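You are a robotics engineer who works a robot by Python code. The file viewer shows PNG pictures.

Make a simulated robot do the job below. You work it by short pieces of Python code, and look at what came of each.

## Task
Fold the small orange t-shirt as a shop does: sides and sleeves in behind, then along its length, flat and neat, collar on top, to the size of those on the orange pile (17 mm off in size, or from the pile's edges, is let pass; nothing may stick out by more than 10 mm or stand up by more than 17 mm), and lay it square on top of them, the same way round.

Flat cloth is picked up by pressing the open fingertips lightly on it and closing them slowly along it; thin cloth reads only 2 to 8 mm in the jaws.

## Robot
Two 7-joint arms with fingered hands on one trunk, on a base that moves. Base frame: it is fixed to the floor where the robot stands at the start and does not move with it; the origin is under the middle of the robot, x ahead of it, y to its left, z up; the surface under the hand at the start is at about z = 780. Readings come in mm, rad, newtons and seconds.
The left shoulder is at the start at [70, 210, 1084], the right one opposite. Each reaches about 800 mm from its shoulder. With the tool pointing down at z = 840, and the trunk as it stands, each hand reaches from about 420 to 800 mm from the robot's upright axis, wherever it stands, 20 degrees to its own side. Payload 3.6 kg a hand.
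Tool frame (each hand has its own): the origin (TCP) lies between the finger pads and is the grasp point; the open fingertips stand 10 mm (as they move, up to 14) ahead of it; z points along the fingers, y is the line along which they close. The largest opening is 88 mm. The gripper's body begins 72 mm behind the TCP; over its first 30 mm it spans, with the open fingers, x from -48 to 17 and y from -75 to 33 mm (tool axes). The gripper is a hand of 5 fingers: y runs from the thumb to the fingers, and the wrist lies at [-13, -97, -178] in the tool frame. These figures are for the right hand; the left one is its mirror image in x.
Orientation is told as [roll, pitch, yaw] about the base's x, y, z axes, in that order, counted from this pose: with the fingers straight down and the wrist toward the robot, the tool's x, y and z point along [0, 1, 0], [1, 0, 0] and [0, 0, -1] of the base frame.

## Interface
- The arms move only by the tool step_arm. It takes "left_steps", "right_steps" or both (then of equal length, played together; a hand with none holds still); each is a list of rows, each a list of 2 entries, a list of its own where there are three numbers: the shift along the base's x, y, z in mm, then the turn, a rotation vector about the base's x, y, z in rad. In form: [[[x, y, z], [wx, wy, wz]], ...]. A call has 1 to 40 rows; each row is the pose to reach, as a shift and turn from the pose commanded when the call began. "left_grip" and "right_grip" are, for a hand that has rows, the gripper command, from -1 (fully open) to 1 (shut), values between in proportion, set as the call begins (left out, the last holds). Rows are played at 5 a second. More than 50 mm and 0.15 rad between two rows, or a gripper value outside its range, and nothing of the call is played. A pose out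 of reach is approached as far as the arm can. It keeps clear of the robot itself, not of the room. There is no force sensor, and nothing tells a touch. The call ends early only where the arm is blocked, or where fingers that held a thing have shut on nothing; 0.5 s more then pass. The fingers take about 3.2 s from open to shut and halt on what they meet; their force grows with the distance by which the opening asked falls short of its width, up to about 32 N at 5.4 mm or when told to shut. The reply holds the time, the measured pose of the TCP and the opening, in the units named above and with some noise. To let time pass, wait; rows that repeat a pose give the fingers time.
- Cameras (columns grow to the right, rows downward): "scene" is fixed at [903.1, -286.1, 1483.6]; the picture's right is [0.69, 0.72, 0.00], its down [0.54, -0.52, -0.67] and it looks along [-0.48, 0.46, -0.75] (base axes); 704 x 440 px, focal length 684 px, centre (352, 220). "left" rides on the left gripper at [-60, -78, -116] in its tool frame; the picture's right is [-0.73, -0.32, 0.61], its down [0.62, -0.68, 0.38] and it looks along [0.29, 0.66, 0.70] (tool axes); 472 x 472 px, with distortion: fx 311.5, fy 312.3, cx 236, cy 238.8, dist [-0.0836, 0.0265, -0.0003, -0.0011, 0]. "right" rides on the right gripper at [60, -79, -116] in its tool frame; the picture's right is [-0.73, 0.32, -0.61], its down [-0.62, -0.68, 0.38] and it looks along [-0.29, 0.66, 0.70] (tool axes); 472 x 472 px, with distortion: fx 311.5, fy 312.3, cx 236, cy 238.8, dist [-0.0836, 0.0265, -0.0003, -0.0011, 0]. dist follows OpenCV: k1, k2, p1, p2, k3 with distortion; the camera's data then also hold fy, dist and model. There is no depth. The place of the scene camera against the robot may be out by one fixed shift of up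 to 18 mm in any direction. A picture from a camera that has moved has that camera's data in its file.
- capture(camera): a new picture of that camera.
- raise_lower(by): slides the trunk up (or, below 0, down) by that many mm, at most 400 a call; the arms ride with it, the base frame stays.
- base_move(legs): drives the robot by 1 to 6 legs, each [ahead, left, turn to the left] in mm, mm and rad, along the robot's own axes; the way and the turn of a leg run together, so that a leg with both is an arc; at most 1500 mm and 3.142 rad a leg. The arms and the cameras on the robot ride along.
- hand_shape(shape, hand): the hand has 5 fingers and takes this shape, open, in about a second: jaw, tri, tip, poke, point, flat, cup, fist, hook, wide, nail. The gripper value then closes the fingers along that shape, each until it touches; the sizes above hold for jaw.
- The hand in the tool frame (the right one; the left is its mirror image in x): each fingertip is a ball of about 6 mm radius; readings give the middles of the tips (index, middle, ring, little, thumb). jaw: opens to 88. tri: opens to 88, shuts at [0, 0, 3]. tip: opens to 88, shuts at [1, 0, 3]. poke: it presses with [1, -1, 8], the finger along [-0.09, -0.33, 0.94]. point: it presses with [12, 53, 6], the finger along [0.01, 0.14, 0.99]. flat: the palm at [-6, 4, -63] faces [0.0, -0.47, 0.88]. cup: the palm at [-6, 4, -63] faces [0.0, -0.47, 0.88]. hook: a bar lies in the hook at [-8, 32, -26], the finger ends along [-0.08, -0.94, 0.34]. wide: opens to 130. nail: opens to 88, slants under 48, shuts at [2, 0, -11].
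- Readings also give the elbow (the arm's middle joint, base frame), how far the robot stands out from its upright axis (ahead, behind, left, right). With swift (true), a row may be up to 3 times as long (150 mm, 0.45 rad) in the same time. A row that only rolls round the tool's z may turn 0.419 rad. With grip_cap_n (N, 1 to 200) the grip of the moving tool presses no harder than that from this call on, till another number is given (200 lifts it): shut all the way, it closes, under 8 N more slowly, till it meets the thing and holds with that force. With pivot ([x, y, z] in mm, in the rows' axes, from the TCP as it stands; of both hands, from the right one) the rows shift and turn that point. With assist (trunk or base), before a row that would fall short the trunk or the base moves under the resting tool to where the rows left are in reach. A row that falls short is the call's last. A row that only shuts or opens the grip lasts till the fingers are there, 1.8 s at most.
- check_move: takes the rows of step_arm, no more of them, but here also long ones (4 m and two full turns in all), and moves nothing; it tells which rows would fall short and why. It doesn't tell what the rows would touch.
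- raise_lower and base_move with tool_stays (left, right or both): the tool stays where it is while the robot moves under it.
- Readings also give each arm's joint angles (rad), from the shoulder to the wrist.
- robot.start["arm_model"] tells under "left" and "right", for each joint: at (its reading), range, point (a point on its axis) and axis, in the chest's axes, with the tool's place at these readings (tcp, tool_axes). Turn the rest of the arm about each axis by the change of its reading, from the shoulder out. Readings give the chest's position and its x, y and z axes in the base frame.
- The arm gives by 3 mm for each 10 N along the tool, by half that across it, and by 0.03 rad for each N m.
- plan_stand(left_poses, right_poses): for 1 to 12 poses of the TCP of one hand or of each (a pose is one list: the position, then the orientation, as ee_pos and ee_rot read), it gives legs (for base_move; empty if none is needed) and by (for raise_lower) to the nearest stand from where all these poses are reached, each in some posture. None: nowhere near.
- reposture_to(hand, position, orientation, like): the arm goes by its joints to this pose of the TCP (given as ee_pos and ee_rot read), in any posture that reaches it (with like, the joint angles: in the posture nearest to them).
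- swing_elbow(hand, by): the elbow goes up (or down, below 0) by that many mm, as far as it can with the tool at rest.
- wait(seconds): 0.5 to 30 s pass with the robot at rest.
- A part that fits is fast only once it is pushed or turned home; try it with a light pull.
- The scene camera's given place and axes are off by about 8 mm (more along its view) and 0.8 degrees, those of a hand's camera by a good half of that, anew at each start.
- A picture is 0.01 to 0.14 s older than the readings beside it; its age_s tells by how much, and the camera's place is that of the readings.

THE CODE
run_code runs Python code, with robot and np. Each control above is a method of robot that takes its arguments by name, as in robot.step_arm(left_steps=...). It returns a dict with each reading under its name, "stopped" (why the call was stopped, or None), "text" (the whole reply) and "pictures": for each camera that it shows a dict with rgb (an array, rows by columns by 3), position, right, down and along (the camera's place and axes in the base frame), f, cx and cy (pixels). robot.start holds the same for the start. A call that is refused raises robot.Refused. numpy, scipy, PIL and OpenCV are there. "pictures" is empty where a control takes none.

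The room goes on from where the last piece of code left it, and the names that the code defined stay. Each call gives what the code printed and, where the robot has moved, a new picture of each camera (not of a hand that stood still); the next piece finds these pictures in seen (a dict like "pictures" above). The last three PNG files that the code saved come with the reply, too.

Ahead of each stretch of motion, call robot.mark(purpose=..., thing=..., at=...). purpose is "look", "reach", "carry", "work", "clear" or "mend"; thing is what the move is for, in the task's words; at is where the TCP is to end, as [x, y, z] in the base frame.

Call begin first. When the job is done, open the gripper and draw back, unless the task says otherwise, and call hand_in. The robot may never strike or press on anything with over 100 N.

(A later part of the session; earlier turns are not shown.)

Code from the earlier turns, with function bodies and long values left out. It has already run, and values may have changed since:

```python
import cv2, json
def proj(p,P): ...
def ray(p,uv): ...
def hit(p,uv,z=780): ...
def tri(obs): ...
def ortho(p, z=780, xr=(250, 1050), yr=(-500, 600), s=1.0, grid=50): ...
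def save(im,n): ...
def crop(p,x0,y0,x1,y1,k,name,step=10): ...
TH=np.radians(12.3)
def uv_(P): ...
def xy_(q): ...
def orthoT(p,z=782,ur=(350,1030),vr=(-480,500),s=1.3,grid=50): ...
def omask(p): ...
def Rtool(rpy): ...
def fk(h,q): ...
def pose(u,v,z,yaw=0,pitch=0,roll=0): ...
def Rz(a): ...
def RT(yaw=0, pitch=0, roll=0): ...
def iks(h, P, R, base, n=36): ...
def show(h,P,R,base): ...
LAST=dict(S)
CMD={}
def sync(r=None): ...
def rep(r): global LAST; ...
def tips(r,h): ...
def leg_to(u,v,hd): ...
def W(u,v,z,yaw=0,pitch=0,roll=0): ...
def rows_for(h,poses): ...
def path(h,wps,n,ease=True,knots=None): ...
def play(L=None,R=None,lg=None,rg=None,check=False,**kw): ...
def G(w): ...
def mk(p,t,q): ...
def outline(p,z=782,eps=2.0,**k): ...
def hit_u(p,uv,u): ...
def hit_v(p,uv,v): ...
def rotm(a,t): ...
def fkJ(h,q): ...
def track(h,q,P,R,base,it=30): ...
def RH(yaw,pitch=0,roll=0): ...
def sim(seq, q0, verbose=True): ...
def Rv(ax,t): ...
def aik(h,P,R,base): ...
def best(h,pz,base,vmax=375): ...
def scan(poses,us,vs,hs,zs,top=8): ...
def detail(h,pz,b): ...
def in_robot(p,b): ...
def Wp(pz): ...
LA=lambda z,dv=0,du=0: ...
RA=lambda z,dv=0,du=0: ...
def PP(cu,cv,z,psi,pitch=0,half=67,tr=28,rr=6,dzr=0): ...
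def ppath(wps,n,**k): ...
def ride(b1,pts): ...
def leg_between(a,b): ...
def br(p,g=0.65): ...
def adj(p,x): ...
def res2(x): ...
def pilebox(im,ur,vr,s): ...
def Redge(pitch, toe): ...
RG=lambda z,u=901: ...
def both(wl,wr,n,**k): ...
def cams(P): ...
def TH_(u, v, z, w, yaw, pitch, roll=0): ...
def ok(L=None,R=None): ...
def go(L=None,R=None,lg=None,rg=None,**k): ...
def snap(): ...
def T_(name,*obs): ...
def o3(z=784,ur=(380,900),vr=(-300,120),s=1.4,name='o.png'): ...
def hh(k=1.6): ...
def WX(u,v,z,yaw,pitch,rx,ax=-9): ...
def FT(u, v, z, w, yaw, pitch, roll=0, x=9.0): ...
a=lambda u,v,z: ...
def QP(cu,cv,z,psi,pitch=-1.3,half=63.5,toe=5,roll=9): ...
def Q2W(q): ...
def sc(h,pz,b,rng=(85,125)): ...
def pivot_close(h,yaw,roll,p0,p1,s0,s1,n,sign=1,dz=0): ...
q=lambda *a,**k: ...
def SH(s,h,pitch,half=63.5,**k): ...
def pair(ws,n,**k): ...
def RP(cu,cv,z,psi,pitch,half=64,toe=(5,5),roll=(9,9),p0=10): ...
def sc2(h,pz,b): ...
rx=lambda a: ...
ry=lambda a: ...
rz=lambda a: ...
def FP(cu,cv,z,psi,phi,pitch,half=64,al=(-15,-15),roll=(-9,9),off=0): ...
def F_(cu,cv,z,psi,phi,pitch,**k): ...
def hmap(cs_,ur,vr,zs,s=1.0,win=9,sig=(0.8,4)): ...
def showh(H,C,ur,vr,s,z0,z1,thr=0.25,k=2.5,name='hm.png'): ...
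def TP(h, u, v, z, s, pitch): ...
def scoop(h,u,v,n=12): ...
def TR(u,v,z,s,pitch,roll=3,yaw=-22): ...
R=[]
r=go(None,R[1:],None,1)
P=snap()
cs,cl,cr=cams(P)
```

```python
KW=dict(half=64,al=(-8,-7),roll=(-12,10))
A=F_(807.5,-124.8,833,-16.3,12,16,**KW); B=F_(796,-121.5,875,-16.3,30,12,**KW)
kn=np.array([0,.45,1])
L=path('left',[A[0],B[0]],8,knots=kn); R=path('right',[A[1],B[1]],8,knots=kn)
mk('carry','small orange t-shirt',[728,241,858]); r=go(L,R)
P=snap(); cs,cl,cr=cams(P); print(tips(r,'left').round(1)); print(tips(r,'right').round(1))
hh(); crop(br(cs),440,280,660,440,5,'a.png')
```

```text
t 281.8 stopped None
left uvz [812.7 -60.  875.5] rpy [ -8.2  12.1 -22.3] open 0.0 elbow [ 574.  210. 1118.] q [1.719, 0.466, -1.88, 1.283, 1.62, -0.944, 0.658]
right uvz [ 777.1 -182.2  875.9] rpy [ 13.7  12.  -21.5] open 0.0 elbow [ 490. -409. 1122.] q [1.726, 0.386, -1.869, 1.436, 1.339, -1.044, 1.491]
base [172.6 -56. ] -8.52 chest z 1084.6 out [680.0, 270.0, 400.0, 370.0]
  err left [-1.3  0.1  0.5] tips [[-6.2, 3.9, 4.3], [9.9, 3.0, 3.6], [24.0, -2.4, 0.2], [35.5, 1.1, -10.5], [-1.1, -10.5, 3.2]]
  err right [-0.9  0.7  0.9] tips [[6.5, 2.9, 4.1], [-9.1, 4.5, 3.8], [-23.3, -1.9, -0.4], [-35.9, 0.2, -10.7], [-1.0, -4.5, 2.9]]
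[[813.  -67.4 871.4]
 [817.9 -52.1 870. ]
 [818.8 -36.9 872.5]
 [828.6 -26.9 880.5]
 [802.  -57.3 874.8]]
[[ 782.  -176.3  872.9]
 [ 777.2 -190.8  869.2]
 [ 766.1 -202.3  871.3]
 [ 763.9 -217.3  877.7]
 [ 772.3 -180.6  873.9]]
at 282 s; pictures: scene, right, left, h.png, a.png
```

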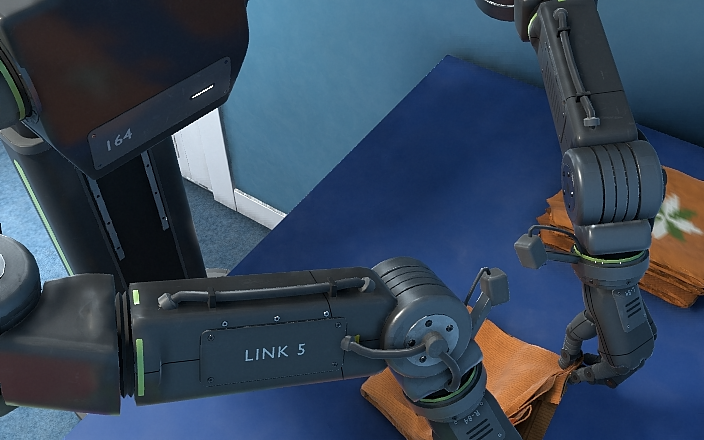

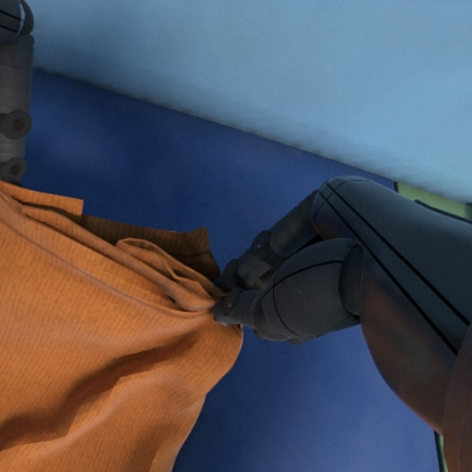

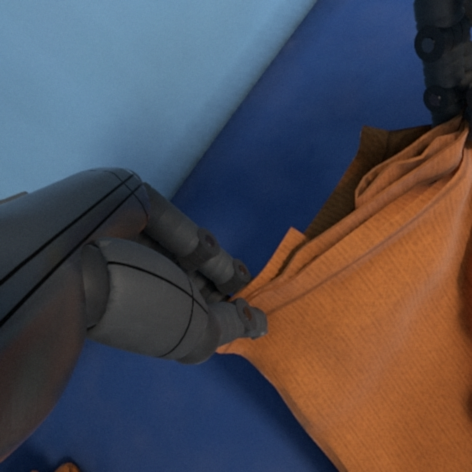

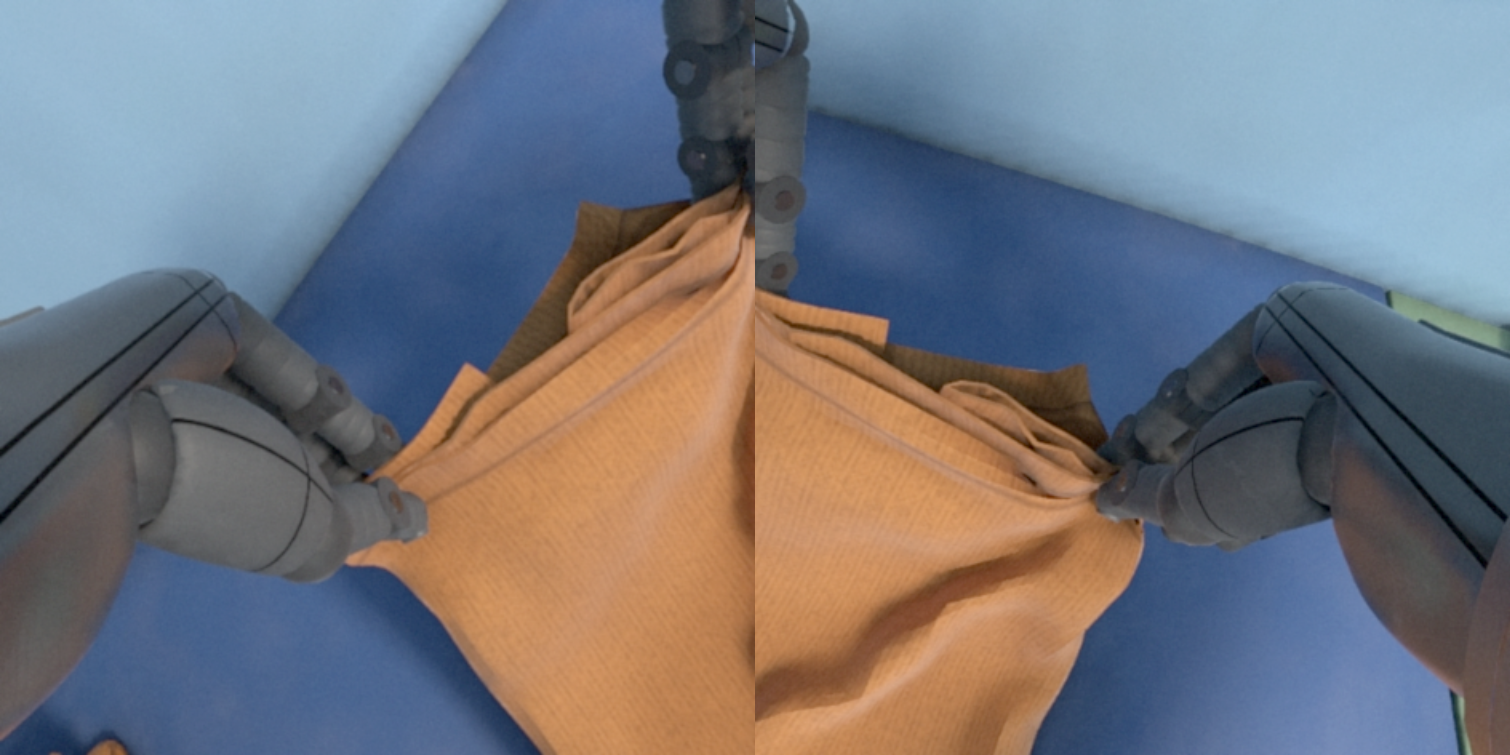

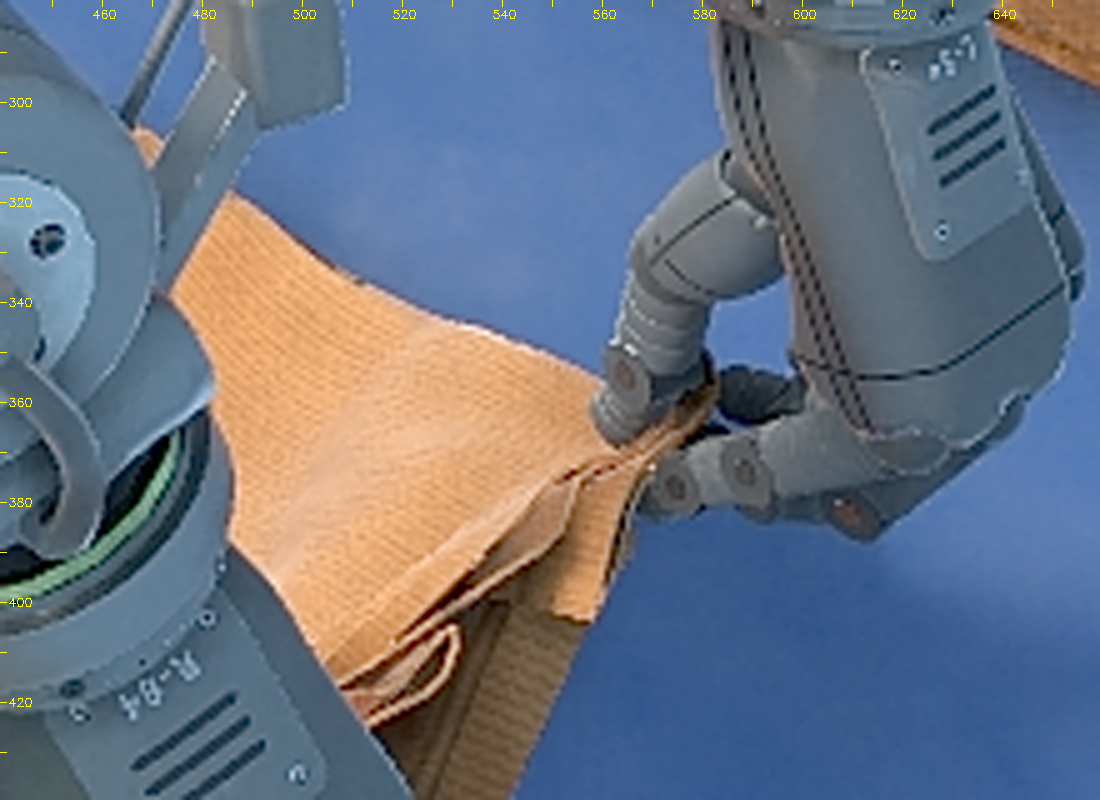

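```python
t_=T_('rtip',(cl,(362,127)),(cr,(207,229))); print(np.linalg.norm(t_-uv_(LAST['right_ee_pos'])))
T_('band',(cl,(390,132)),(cr,(209,251)))
crop(br(cl),320,60,472,220,6,'a.png'); crop(br(cr),100,200,280,400,5,'b.png')
```

```text
rtip [ 818.6 -167.7  865.2] [[-0.1, -0.0], [-0.0, 0.1]]
45.24345537508314
band [ 804.9 -170.   865.8] [[-0.7, -0.6], [-0.3, 0.8]]
at 282 s; pictures: a.png, b.png
```

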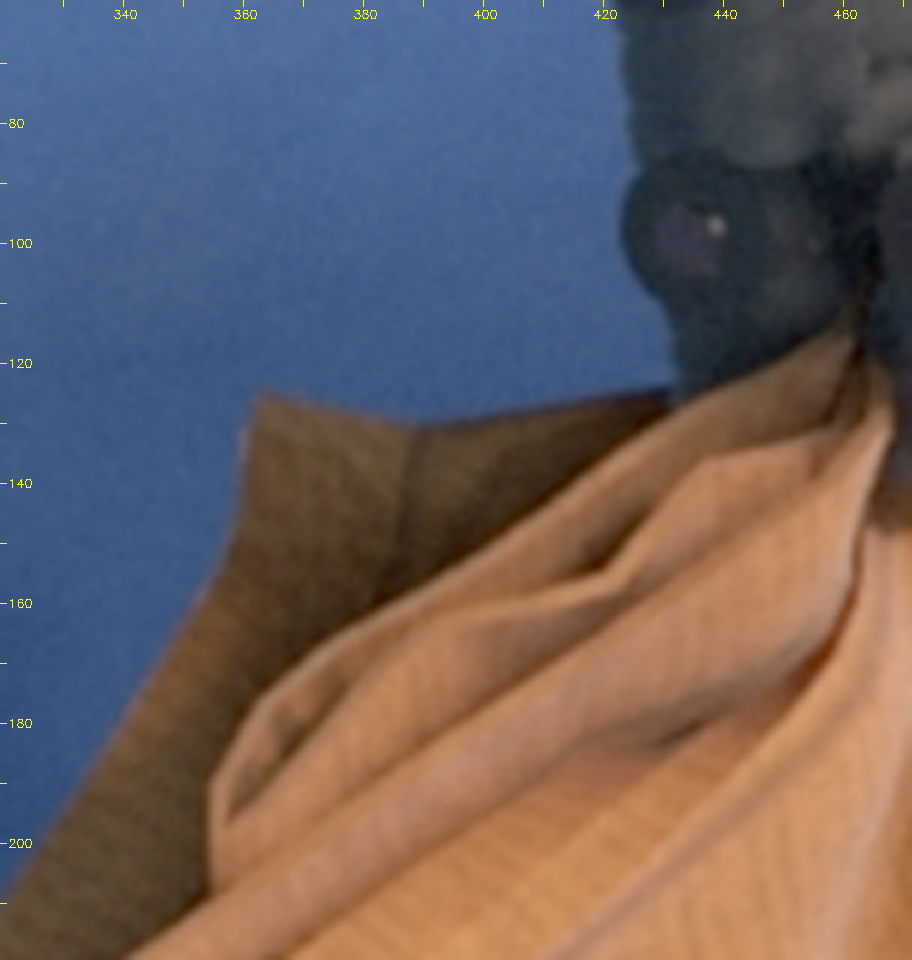

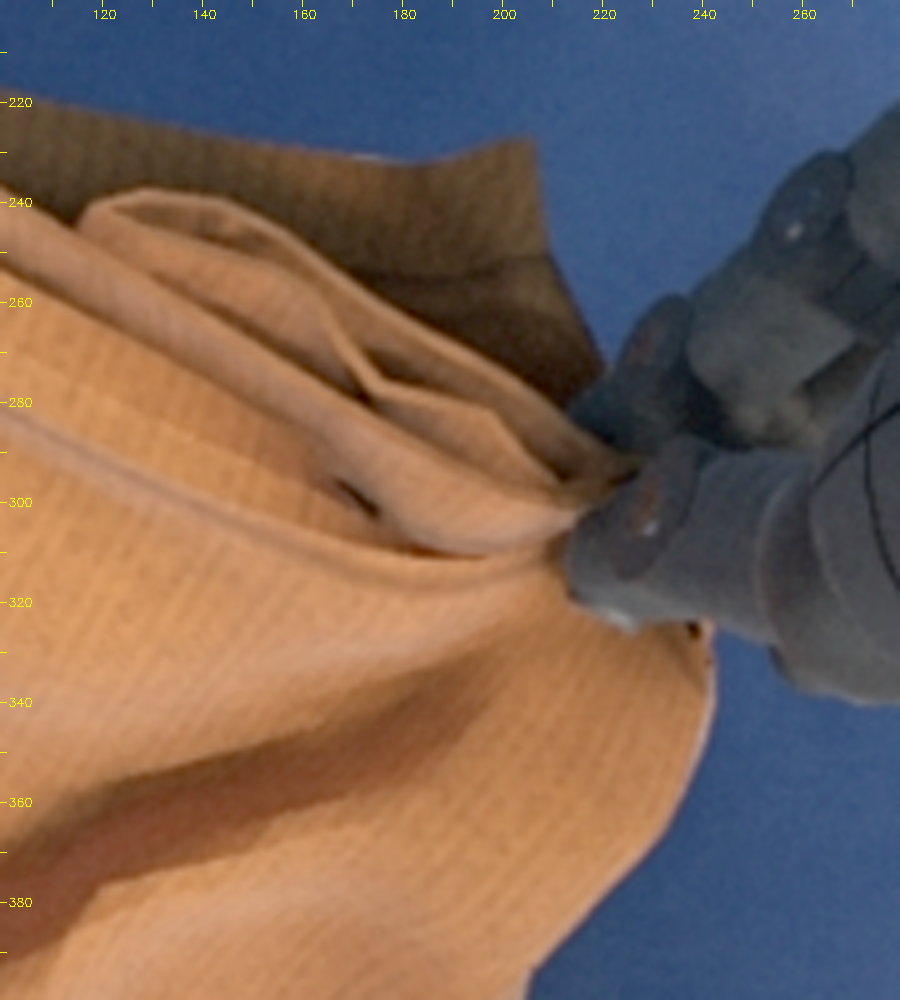

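```python
L,R=pair([F_(768,-113,940,-16.3,55,6,**KW),F_(745,-106,1000,-16.3,82,0,**KW),F_(742,-104,1052,-16.3,90,-3,**KW)],14)
r=go(L,R)
P=snap(); cs,cl,cr=cams(P); print(tips(r,'left').round(1)); print(tips(r,'right').round(1))
hh()
b=LAST['robot x, y, heading']; b0=uv_([b[0],b[1],0]); h0=b[2]-TH
corn=[b0+Rz(h0)@np.array(c) for c in ([270,-230,0],[270,230,0],[-270,230,0])]
ride((318,-130,30),[uv_(LAST['left_elbow']),uv_(LAST['left_ee_pos']),uv_(LAST['right_ee_pos'])]+corn)
```

```text
t 286.6 stopped None
left uvz [ 758.7  -41.9 1052.7] rpy [ -4.1  -2.9 -16.6] open 0.0 elbow [ 523.  271. 1214.] q [2.126, 0.66, -1.857, 1.744, 1.464, -1.098, 1.035]
right uvz [ 722.5 -165.4 1053. ] rpy [ 17.2  -2.9 -16.7] open 0.0 elbow [ 441. -442. 1210.] q [2.058, 0.531, -1.751, 1.81, 1.312, -1.192, 1.618]
base [172.6 -56. ] -8.52 chest z 1084.2 out [610.0, 270.0, 450.0, 400.0]
  err left [-1.3  0.7  0.7] tips [[-6.4, 5.4, 3.5], [9.6, 3.6, 4.1], [24.0, -2.4, 0.2], [35.5, 1.1, -10.5], [-1.2, -7.9, 2.9]]
  err right [-1.5  0.   1. ] tips [[6.5, 2.9, 4.1], [-9.1, 4.5, 3.8], [-23.3, -1.9, -0.4], [-35.9, 0.2, -10.7], [-1.0, -4.5, 2.9]]
[[ 762.1  -49.8 1049.9]
 [ 765.   -34.1 1048.1]
 [ 763.3  -18.3 1050.7]
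 [ 769.7   -7.4 1060.7]
 [ 750.9  -41.  1049.5]]
[[ 727.6 -159.2 1051.2]
 [ 725.  -174.1 1046.9]
 [ 714.6 -186.4 1046.4]
 [ 712.  -201.4 1052.6]
 [ 718.4 -164.3 1049.7]]
0.0 [173. -56.] -9 [[523.0, 271.0], [759.0, -42.0], [723.0, -165.0], [406.0, -323.0], [474.0, 132.0], [-60.0, 211.0]]
0.2 [197. -78.] -1 [[500.0, 292.0], [776.0, 14.0], [757.0, -113.0], [464.0, -312.0], [470.0, 148.0], [-70.0, 155.0]]
0.4 [224. -97.] 7 [[475.0, 311.0], [786.0, 72.0], [784.0, -57.0], [520.0, -293.0], [465.0, 163.0], [-71.0, 99.0]]
0.6 [ 254. -112.] 15 [[448.0, 326.0], [788.0, 131.0], [803.0, 3.0], [573.0, -267.0], [457.0, 178.0], [-65.0, 42.0]]
0.8 [ 285. -123.] 22 [[419.0, 337.0], [782.0, 189.0], [814.0, 64.0], [623.0, -234.0], [448.0, 192.0], [-52.0, -13.0]]
1.0 [ 318. -130.] 30 [[388.0, 344.0], [768.0, 246.0], [816.0, 127.0], [667.0, -194.0], [437.0, 204.0], [-31.0, -66.0]]
at 287 s; pictures: scene, right, left, h.png
```

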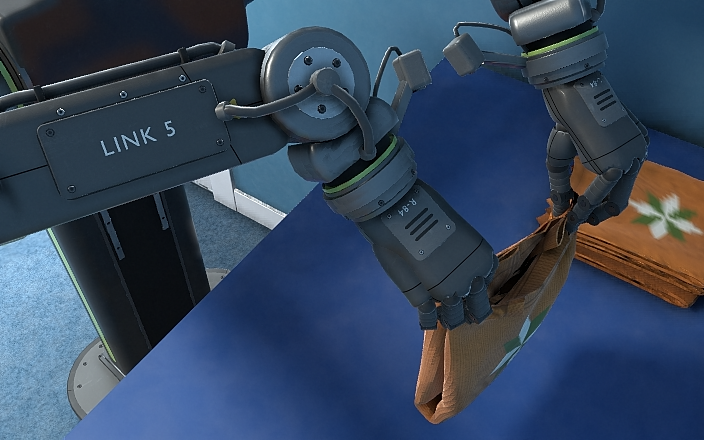

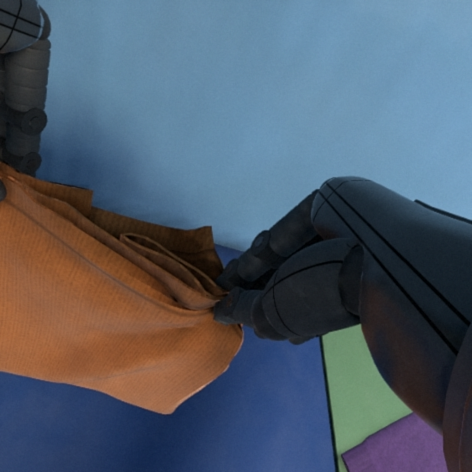

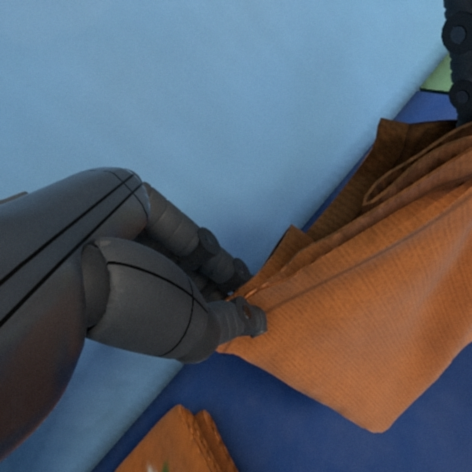

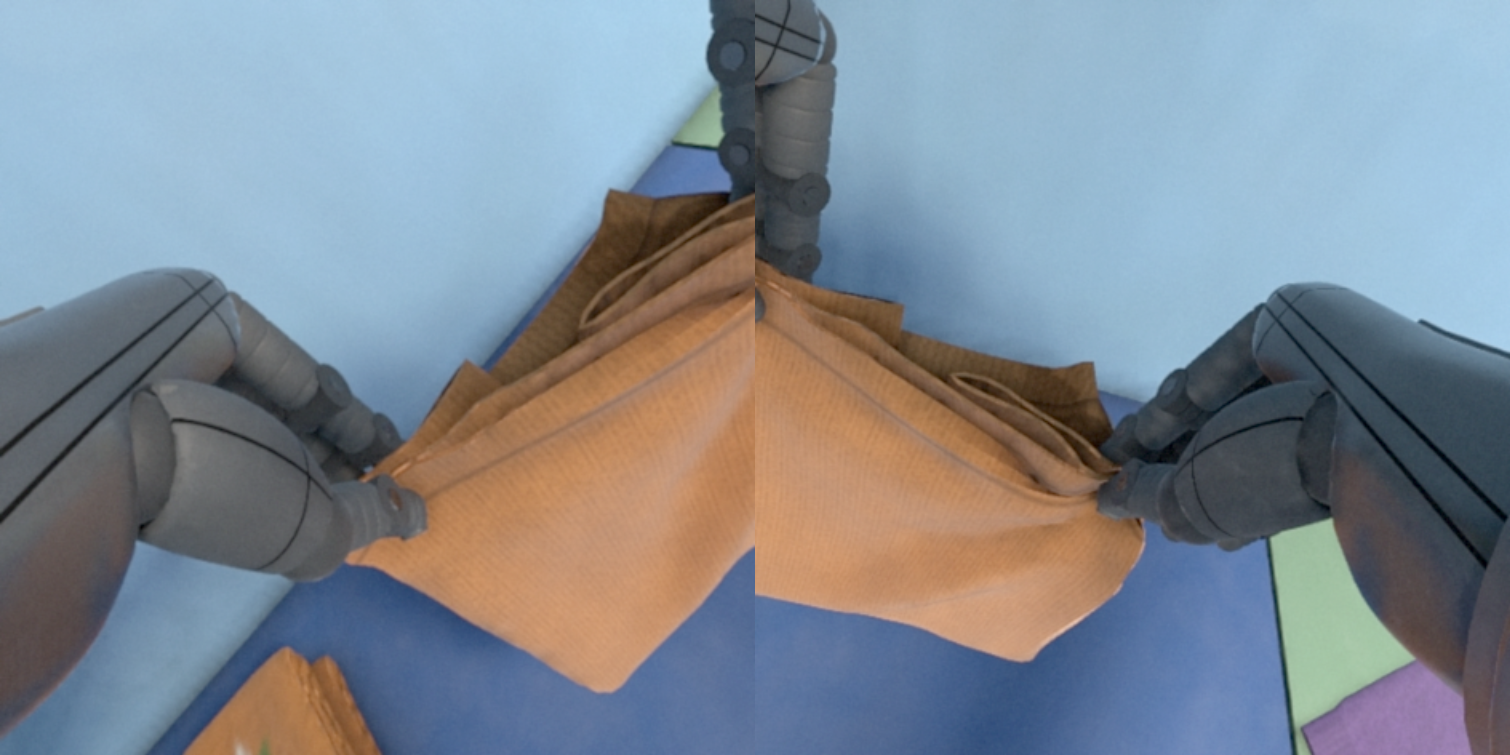

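```python
T_('rbottom',(cs,(428,420)),(cr,(168,413)))
for z in (850,860,870,880): print(z,uv_(hit(cl,(378,432),z))[0].round(0),uv_(hit(cr,(168,413),z))[0].round(0),uv_(hit(cs,(433,422),z))[0].round(0))
crop(br(cs),390,180,620,440,4.5,'a.png')
```

```text
rbottom [ 709.8 -177.7  851. ] [[-5.6, -0.4], [-1.7, -5.8]]
850 [718. -14. 850.] [ 705. -180.  850.] [ 720. -174.  850.]
860 [716. -15. 860.] [ 703. -179.  860.] [ 721. -178.  860.]
870 [714. -17. 870.] [ 702. -177.  870.] [ 723. -183.  870.]
880 [713. -19. 880.] [ 700. -175.  880.] [ 724. -187.  880.]
at 287 s; pictures: a.png
```

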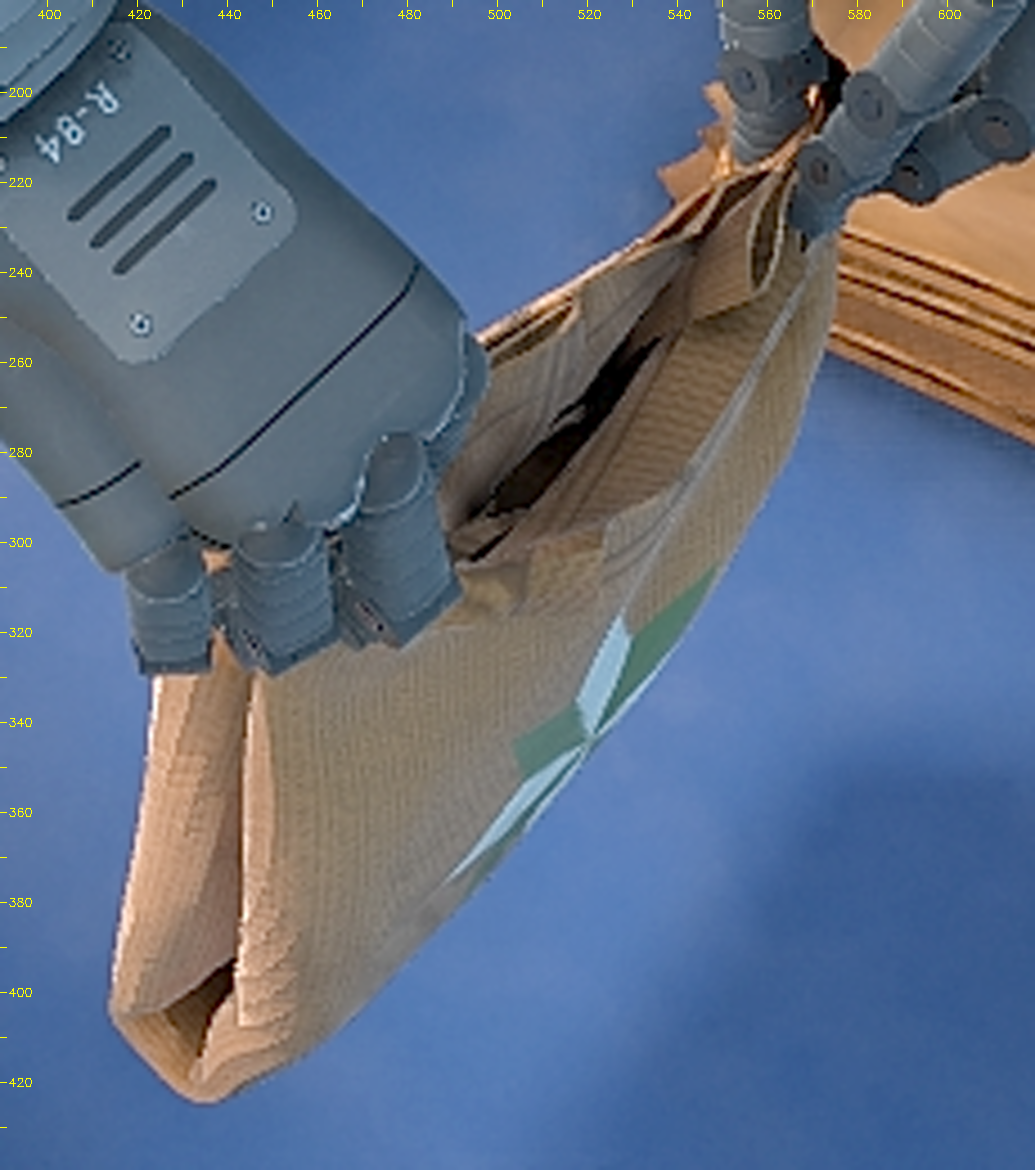

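```python
r=robot.base_move(legs=[leg_to(318,-130,30)]); rep(r); sync()
P=snap(); cs,cl,cr=cams(P)
hh()
```

```text
t 294.7 stopped stopped in leg 1: the robot was blocked (the scanner: something stands in the base's way); the commanded pose is now the measured one
left uvz [ 774.5  220.9 1052.8] rpy [-4.1 -2.9 18.9] open 0.0 elbow [ 401.  338. 1214.] q [2.126, 0.658, -1.855, 1.744, 1.464, -1.098, 1.037]
right uvz [ 816.7  100.4 1053. ] rpy [17.2 -2.9 18.8] open 0.0 elbow [ 749. -289. 1210.] q [2.058, 0.529, -1.751, 1.808, 1.311, -1.19, 1.618]
base [ 307.4 -133.4] 27.18 chest z 1084.2 out [610.0, 270.0, 450.0, 400.0]
at 295 s; pictures: scene, right, left, h.png
```

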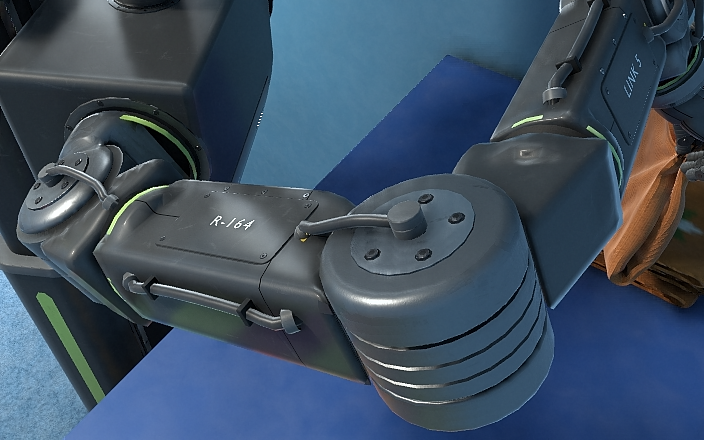

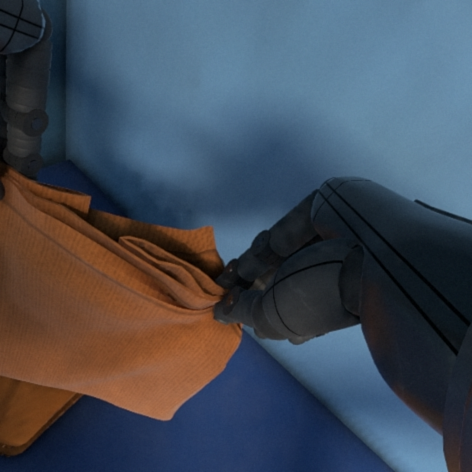

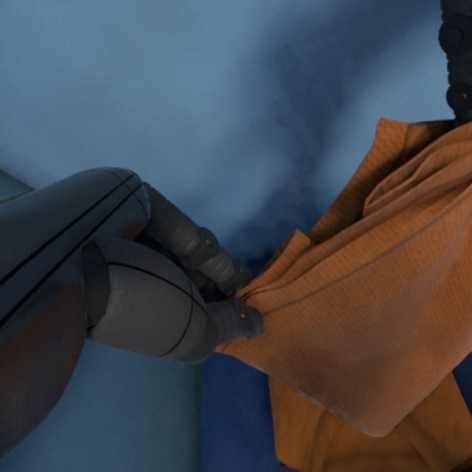

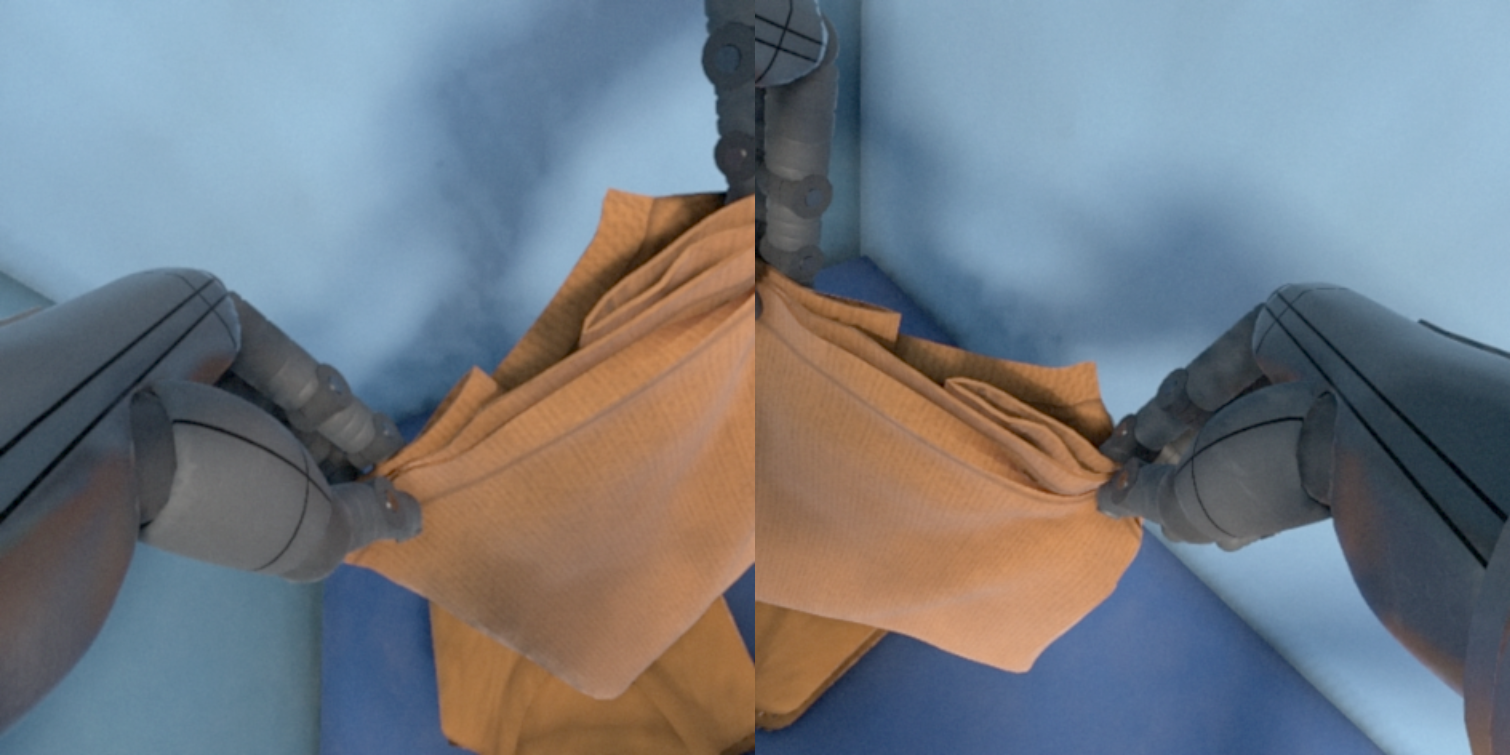

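```python
b=(307.4,-133.4,27.18,1084)
KWF=dict(half=64,al=(-8,-7),roll=(-12,10))
for nm,a_ in [('P1',(925,241,1046,0,90,-18)),('P1b',(915,241,1046,0,90,-12)),('P2',(860,241,1010,0,110,-12)),('P3',(790,241,950,0,140,-8)),('P4',(728,241,862,0,180,-5)),('P5',(670,241,865,0,180,-3))]:
    q_=FP(*a_,**KWF); print('  ',nm,'L',sc2('left',q_[0],b),'| R',sc2('right',q_[1],b))
print(tips(LAST,'left').round(1)); print(LAST['left_fingertips'],LAST['right_fingertips'])
for z in (845,855,865): print(z,uv_(hit(cl,(378,437),z))[0].round(0),uv_(hit(cr,(168,420),z))[0].round(0))
im=np.hstack([pilebox(orthoT(br(c),836,(640,960),(80,400),2),(640,960),(80,400),2) for c in (cl,cr)]); save(im,'o.png')
```

```text
P1 L m0.72@105 ok(-30, 140) d575 E[493, 286, 1158] | R m0.36@135 ok(100, 155) d523 E[698, -157, 1234]
   P1b L m0.61@110 ok(5, 140) d581 E[500, 274, 1168] | R m0.37@135 ok(100, 155) d527 E[697, -159, 1238]
   P2 L m0.68@100 ok(35, 135) d523 E[436, 337, 1150] | R m0.35@135 ok(110, 160) d487 E[696, -165, 1243]
   P3 L m0.70@100 ok(45, 130) d464 E[378, 370, 1130] | R m0.34@140 ok(115, 165) d452 E[683, -146, 1245]
   P4 L m0.74@95 ok(40, 125) d427 E[326, 387, 1071] | R m0.28@135 ok(120, 160) d443 E[687, -109, 1196]
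   P5 L m0.58@90 ok(50, 115) d387 E[271, 391, 1056] | R m0.22@135 ok(125, 155) d427 E[669, -94, 1205]
[[ 781.9  216.4 1050. ]
 [ 775.4  232.8 1048.3]
 [ 764.6  242.8 1050.8]
 [ 763.5  255.3 1060.8]
 [ 765.8  217.7 1049. ]]
[[-6.4, 5.4, 3.5], [11.3, 4.5, 3.9], [24.0, -2.4, 0.2], [35.5, 1.1, -10.5], [0.1, -9.5, 3.3]] [[6.5, 2.9, 4.1], [-9.1, 4.5, 3.8], [-23.3, -1.9, -0.4], [-35.9, 0.2, -10.7], [0.4, -3.5, 3.6]]
845 [721. 222. 845.] [807.  73. 845.]
855 [721. 220. 855.] [805.  74. 855.]
865 [721. 218. 865.] [802.  75. 865.]
at 295 s; pictures: o.png
```

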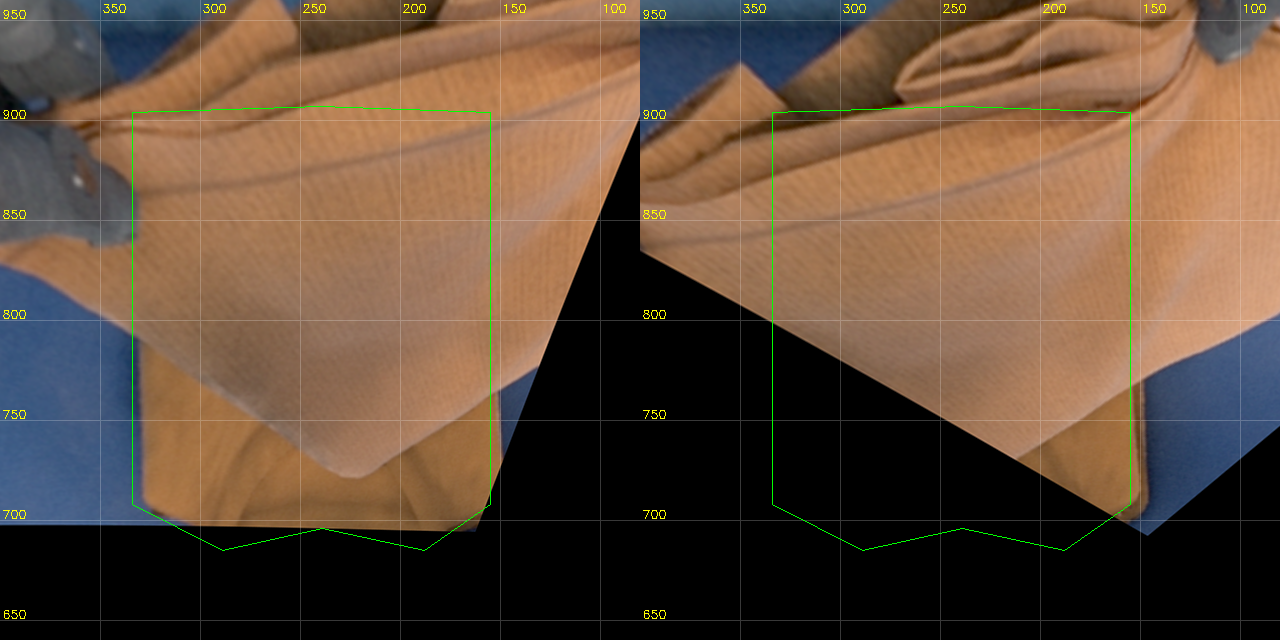

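```python
print(CMD)
P=snap(); cs,cl,cr=cams(P)
hh()
```

```text
{'left': (array([ 709.7,  380.8, 1052.8]), array([[-0.51393898,  0.85401544,  0.08077351],
       [ 0.85481292,  0.51774403, -0.03515659],
       [-0.07184427,  0.05097789, -0.99611227]])), 'right': (array([ 776.6,  272.1, 1053. ]), array([[-0.50652695,  0.85504922, -0.1110013 ],
       [ 0.81013901,  0.51603497,  0.27817745],
       [ 0.29513597,  0.05097789, -0.95409434]]))}
at 296 s; pictures: h.png
```

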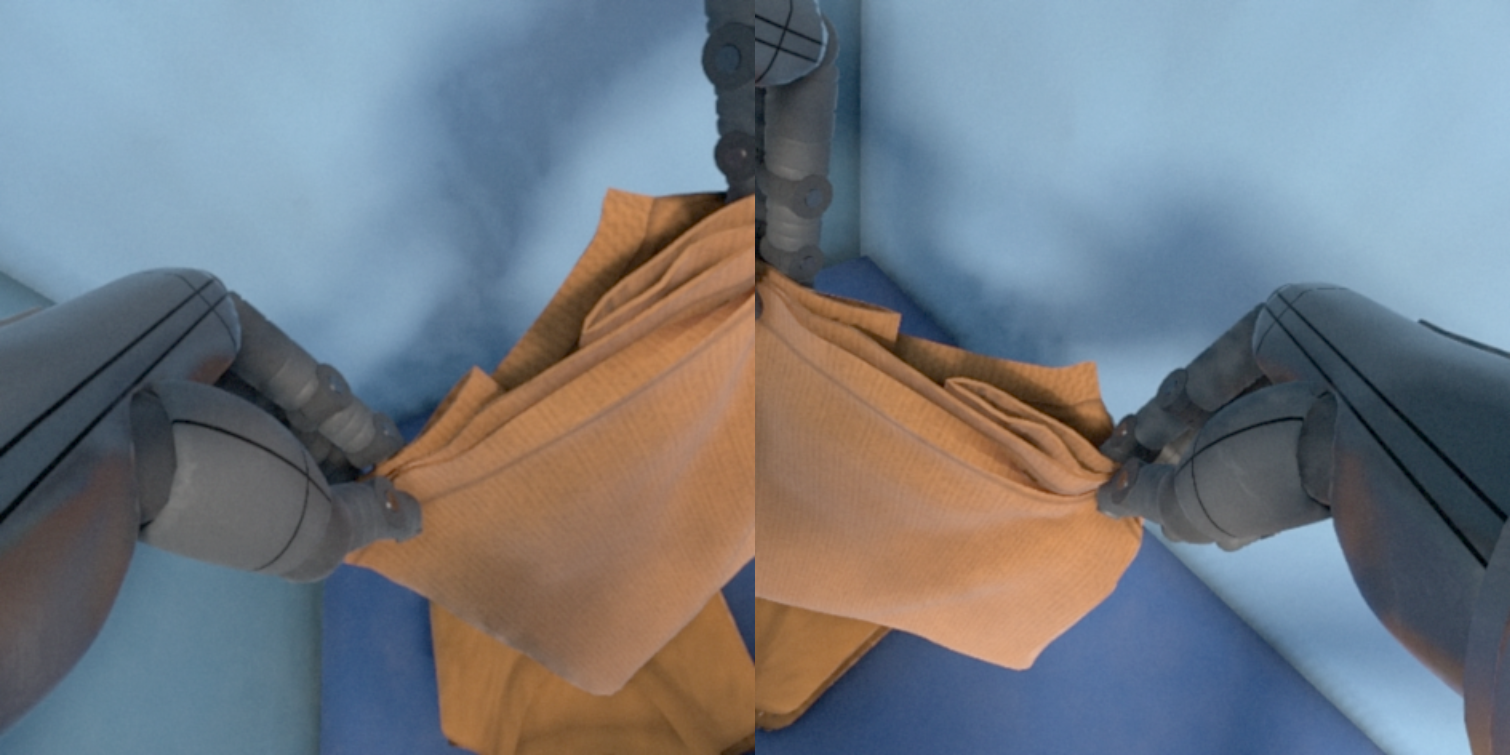

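```python
rep(LAST)
print(tips(LAST,'left').round(1)); print(tips(LAST,'right').round(1))
```

```text
t 294.7 stopped stopped in leg 1: the robot was blocked (the scanner: something stands in the base's way); the commanded pose is now the measured one
left uvz [ 774.5  220.9 1052.8] rpy [-4.1 -2.9 18.9] open 0.0 elbow [ 401.  338. 1214.] q [2.126, 0.658, -1.855, 1.744, 1.464, -1.098, 1.037]
right uvz [ 816.7  100.4 1053. ] rpy [17.2 -2.9 18.8] open 0.0 elbow [ 749. -289. 1210.] q [2.058, 0.529, -1.751, 1.808, 1.311, -1.19, 1.618]
base [ 307.4 -133.4] 27.18 chest z 1084.2 out [610.0, 270.0, 450.0, 400.0]
[[ 781.9  216.4 1050. ]
 [ 775.4  232.8 1048.3]
 [ 764.6  242.8 1050.8]
 [ 763.5  255.3 1060.8]
 [ 765.8  217.7 1049. ]]
[[ 817.2  108.4 1051.2]
 [ 823.7   94.8 1046.9]
 [ 822.5   78.7 1046.4]
 [ 829.    65.  1052.6]
 [ 813.1  100.7 1049.5]]
at 296 s; pictures: none, as the robot has not moved
```

```python
KWF=dict(half=64,al=(-8,-7),roll=(-12,10))
mk('carry','small orange t-shirt',(728,241,862))
L,R=pair([F_(860,215,1056,8,90,-11,**KWF),F_(920,241,1052,0,90,-18,**KWF)],14)
r=go(L,R)
P=snap(); cs,cl,cr=cams(P); hh()
```

```text
t 300.1 stopped None
left uvz [ 920.5  305.6 1051.7] rpy [ -3.5 -18.   -2.7] open 0.0 elbow [ 484.  308. 1142.] q [1.773, 0.428, -1.593, 0.906, 1.789, -0.773, -0.065]
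right uvz [ 919.9  176.8 1051.4] rpy [ 17.3 -17.9  -2.3] open 0.0 elbow [ 726. -174. 1208.] q [2.019, 0.143, -1.937, 1.293, 1.066, -1.232, 1.866]
base [ 307.4 -133.4] 27.18 chest z 1084.3 out [780.0, 270.0, 380.0, 300.0]
  err left [ 0.5  0.6 -0.3] tips [[-5.5, 6.6, 5.0], [11.3, 4.5, 3.9], [24.0, -2.4, 0.2], [35.5, 1.1, -10.5], [-0.5, -8.3, 2.1]]
  err right [-0.1 -0.2 -0.6] tips [[6.5, 2.9, 4.1], [-9.5, 4.7, 5.2], [-23.3, -1.9, -0.4], [-35.9, 0.2, -10.7], [-1.4, -3.7, 3.2]]
at 300 s; pictures: scene, right, left, h.png
```

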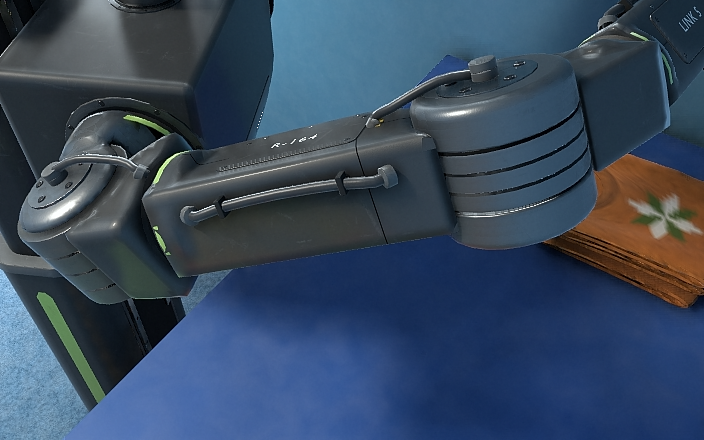

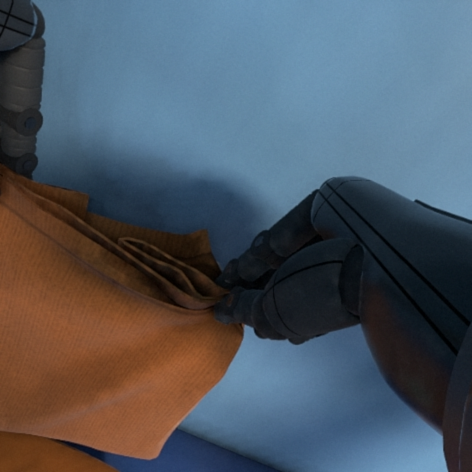

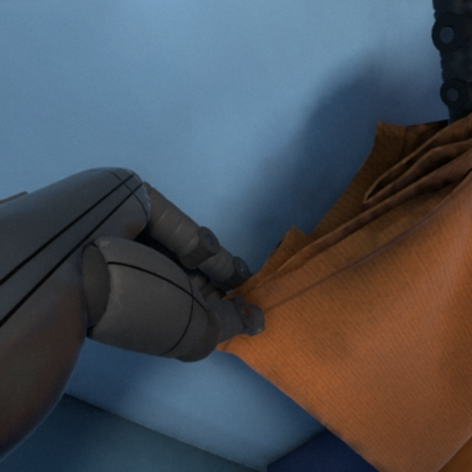

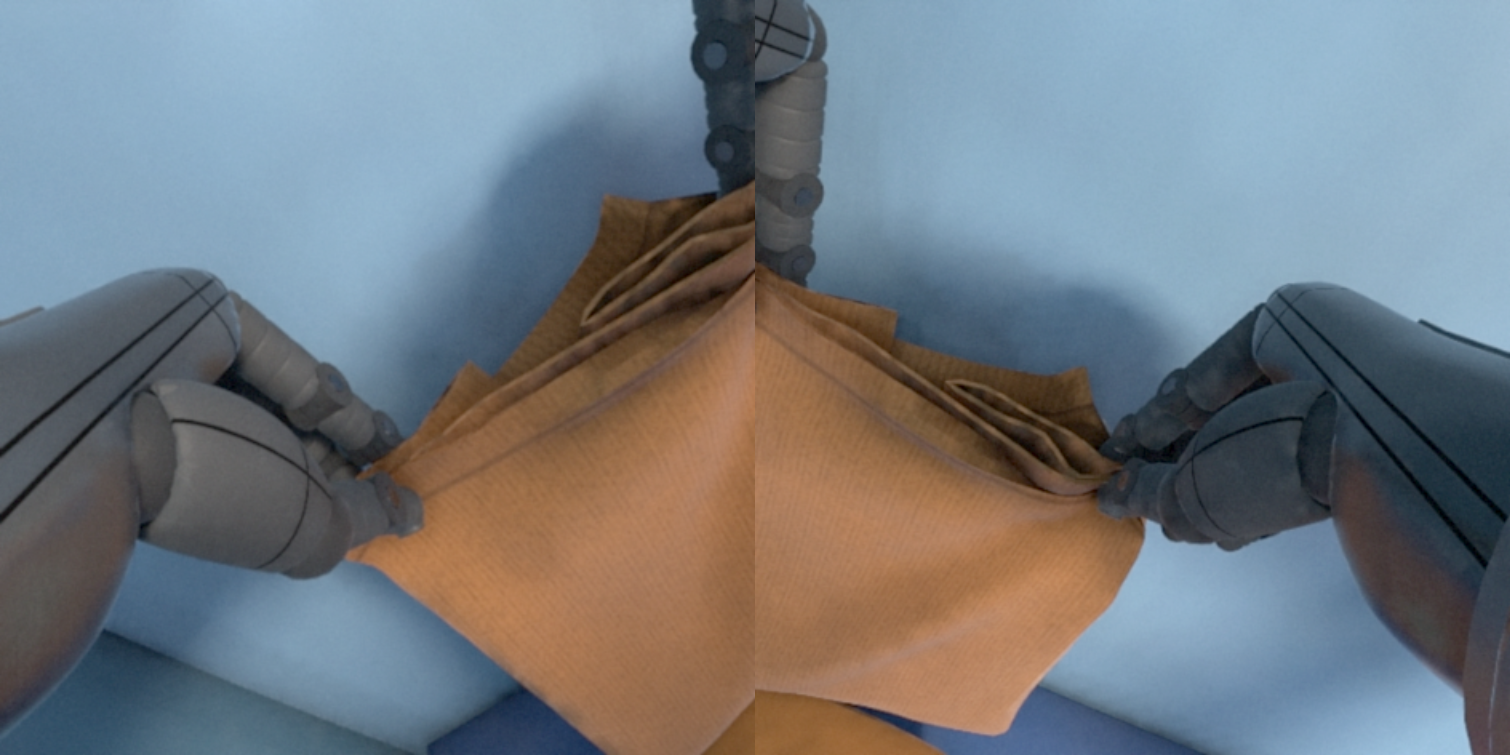

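```python
for z in (845,855,865,875):
    print(z,'Rcorner',uv_(hit(cr,np.array([[158,457.]]),z)[0]).round(0),'Lcorner',uv_(hit(cl,np.array([[385,478.]]),z)[0]).round(0))
print('scene proj',proj(cs,xy_(np.array([[900,160,855],[900,320,855],[906,155,836],[906,334,836],[685,188,836]]))).round(0))
im=br(cr)['rgb'].copy()
for q in [(906,155,836),(906,240,836),(906,334,836),(860,155,836),(906,200,836)]:
    p=proj(cr,xy_(np.array(q,float))); print(q,p.round(0))
    if np.isfinite(p).all(): cv2.circle(im,tuple(int(x) for x in p),3,(0,255,0),-1)
im2=br(cl)['rgb'].copy()
for q in [(906,155,836),(906,240,836),(906,334,836),(860,155,836),(906,200,836)]:
    p=proj(cl,xy_(np.array(q,float))); print(q,p.round(0))
    if np.isfinite(p).all(): cv2.circle(im2,tuple(int(x) for x in p),3,(0,255,0),-1)
save(cv2.resize(np.hstack([im2,im]),None,fx=1.7,fy=1.7),'a.png')
crop(br(cs),540,100,704,330,4,'b.png')
```

```text
845 Rcorner [923. 150. 845.] Lcorner [897. 335. 845.]
855 Rcorner [919. 152. 855.] Lcorner [895. 332. 855.]
865 Rcorner [916. 154. 865.] Lcorner [892. 330. 865.]
875 Rcorner [912. 156. 875.] Lcorner [889. 327. 875.]
scene proj [[714. 275.]
 [748. 192.]
 [712. 290.]
 [749. 198.]
 [545. 196.]]
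(906, 155, 836) [143. 480.]
(906, 240, 836) [ 50. 440.]
(906, 334, 836) [-58. 392.]
(860, 155, 836) [118. 550.]
(906, 200, 836) [ 94. 459.]
(906, 155, 836) [602. 345.]
(906, 240, 836) [490. 408.]
(906, 334, 836) [384. 468.]
(860, 155, 836) [ nan 420.]
(906, 200, 836) [540. 379.]
at 300 s; pictures: a.png, b.png
```

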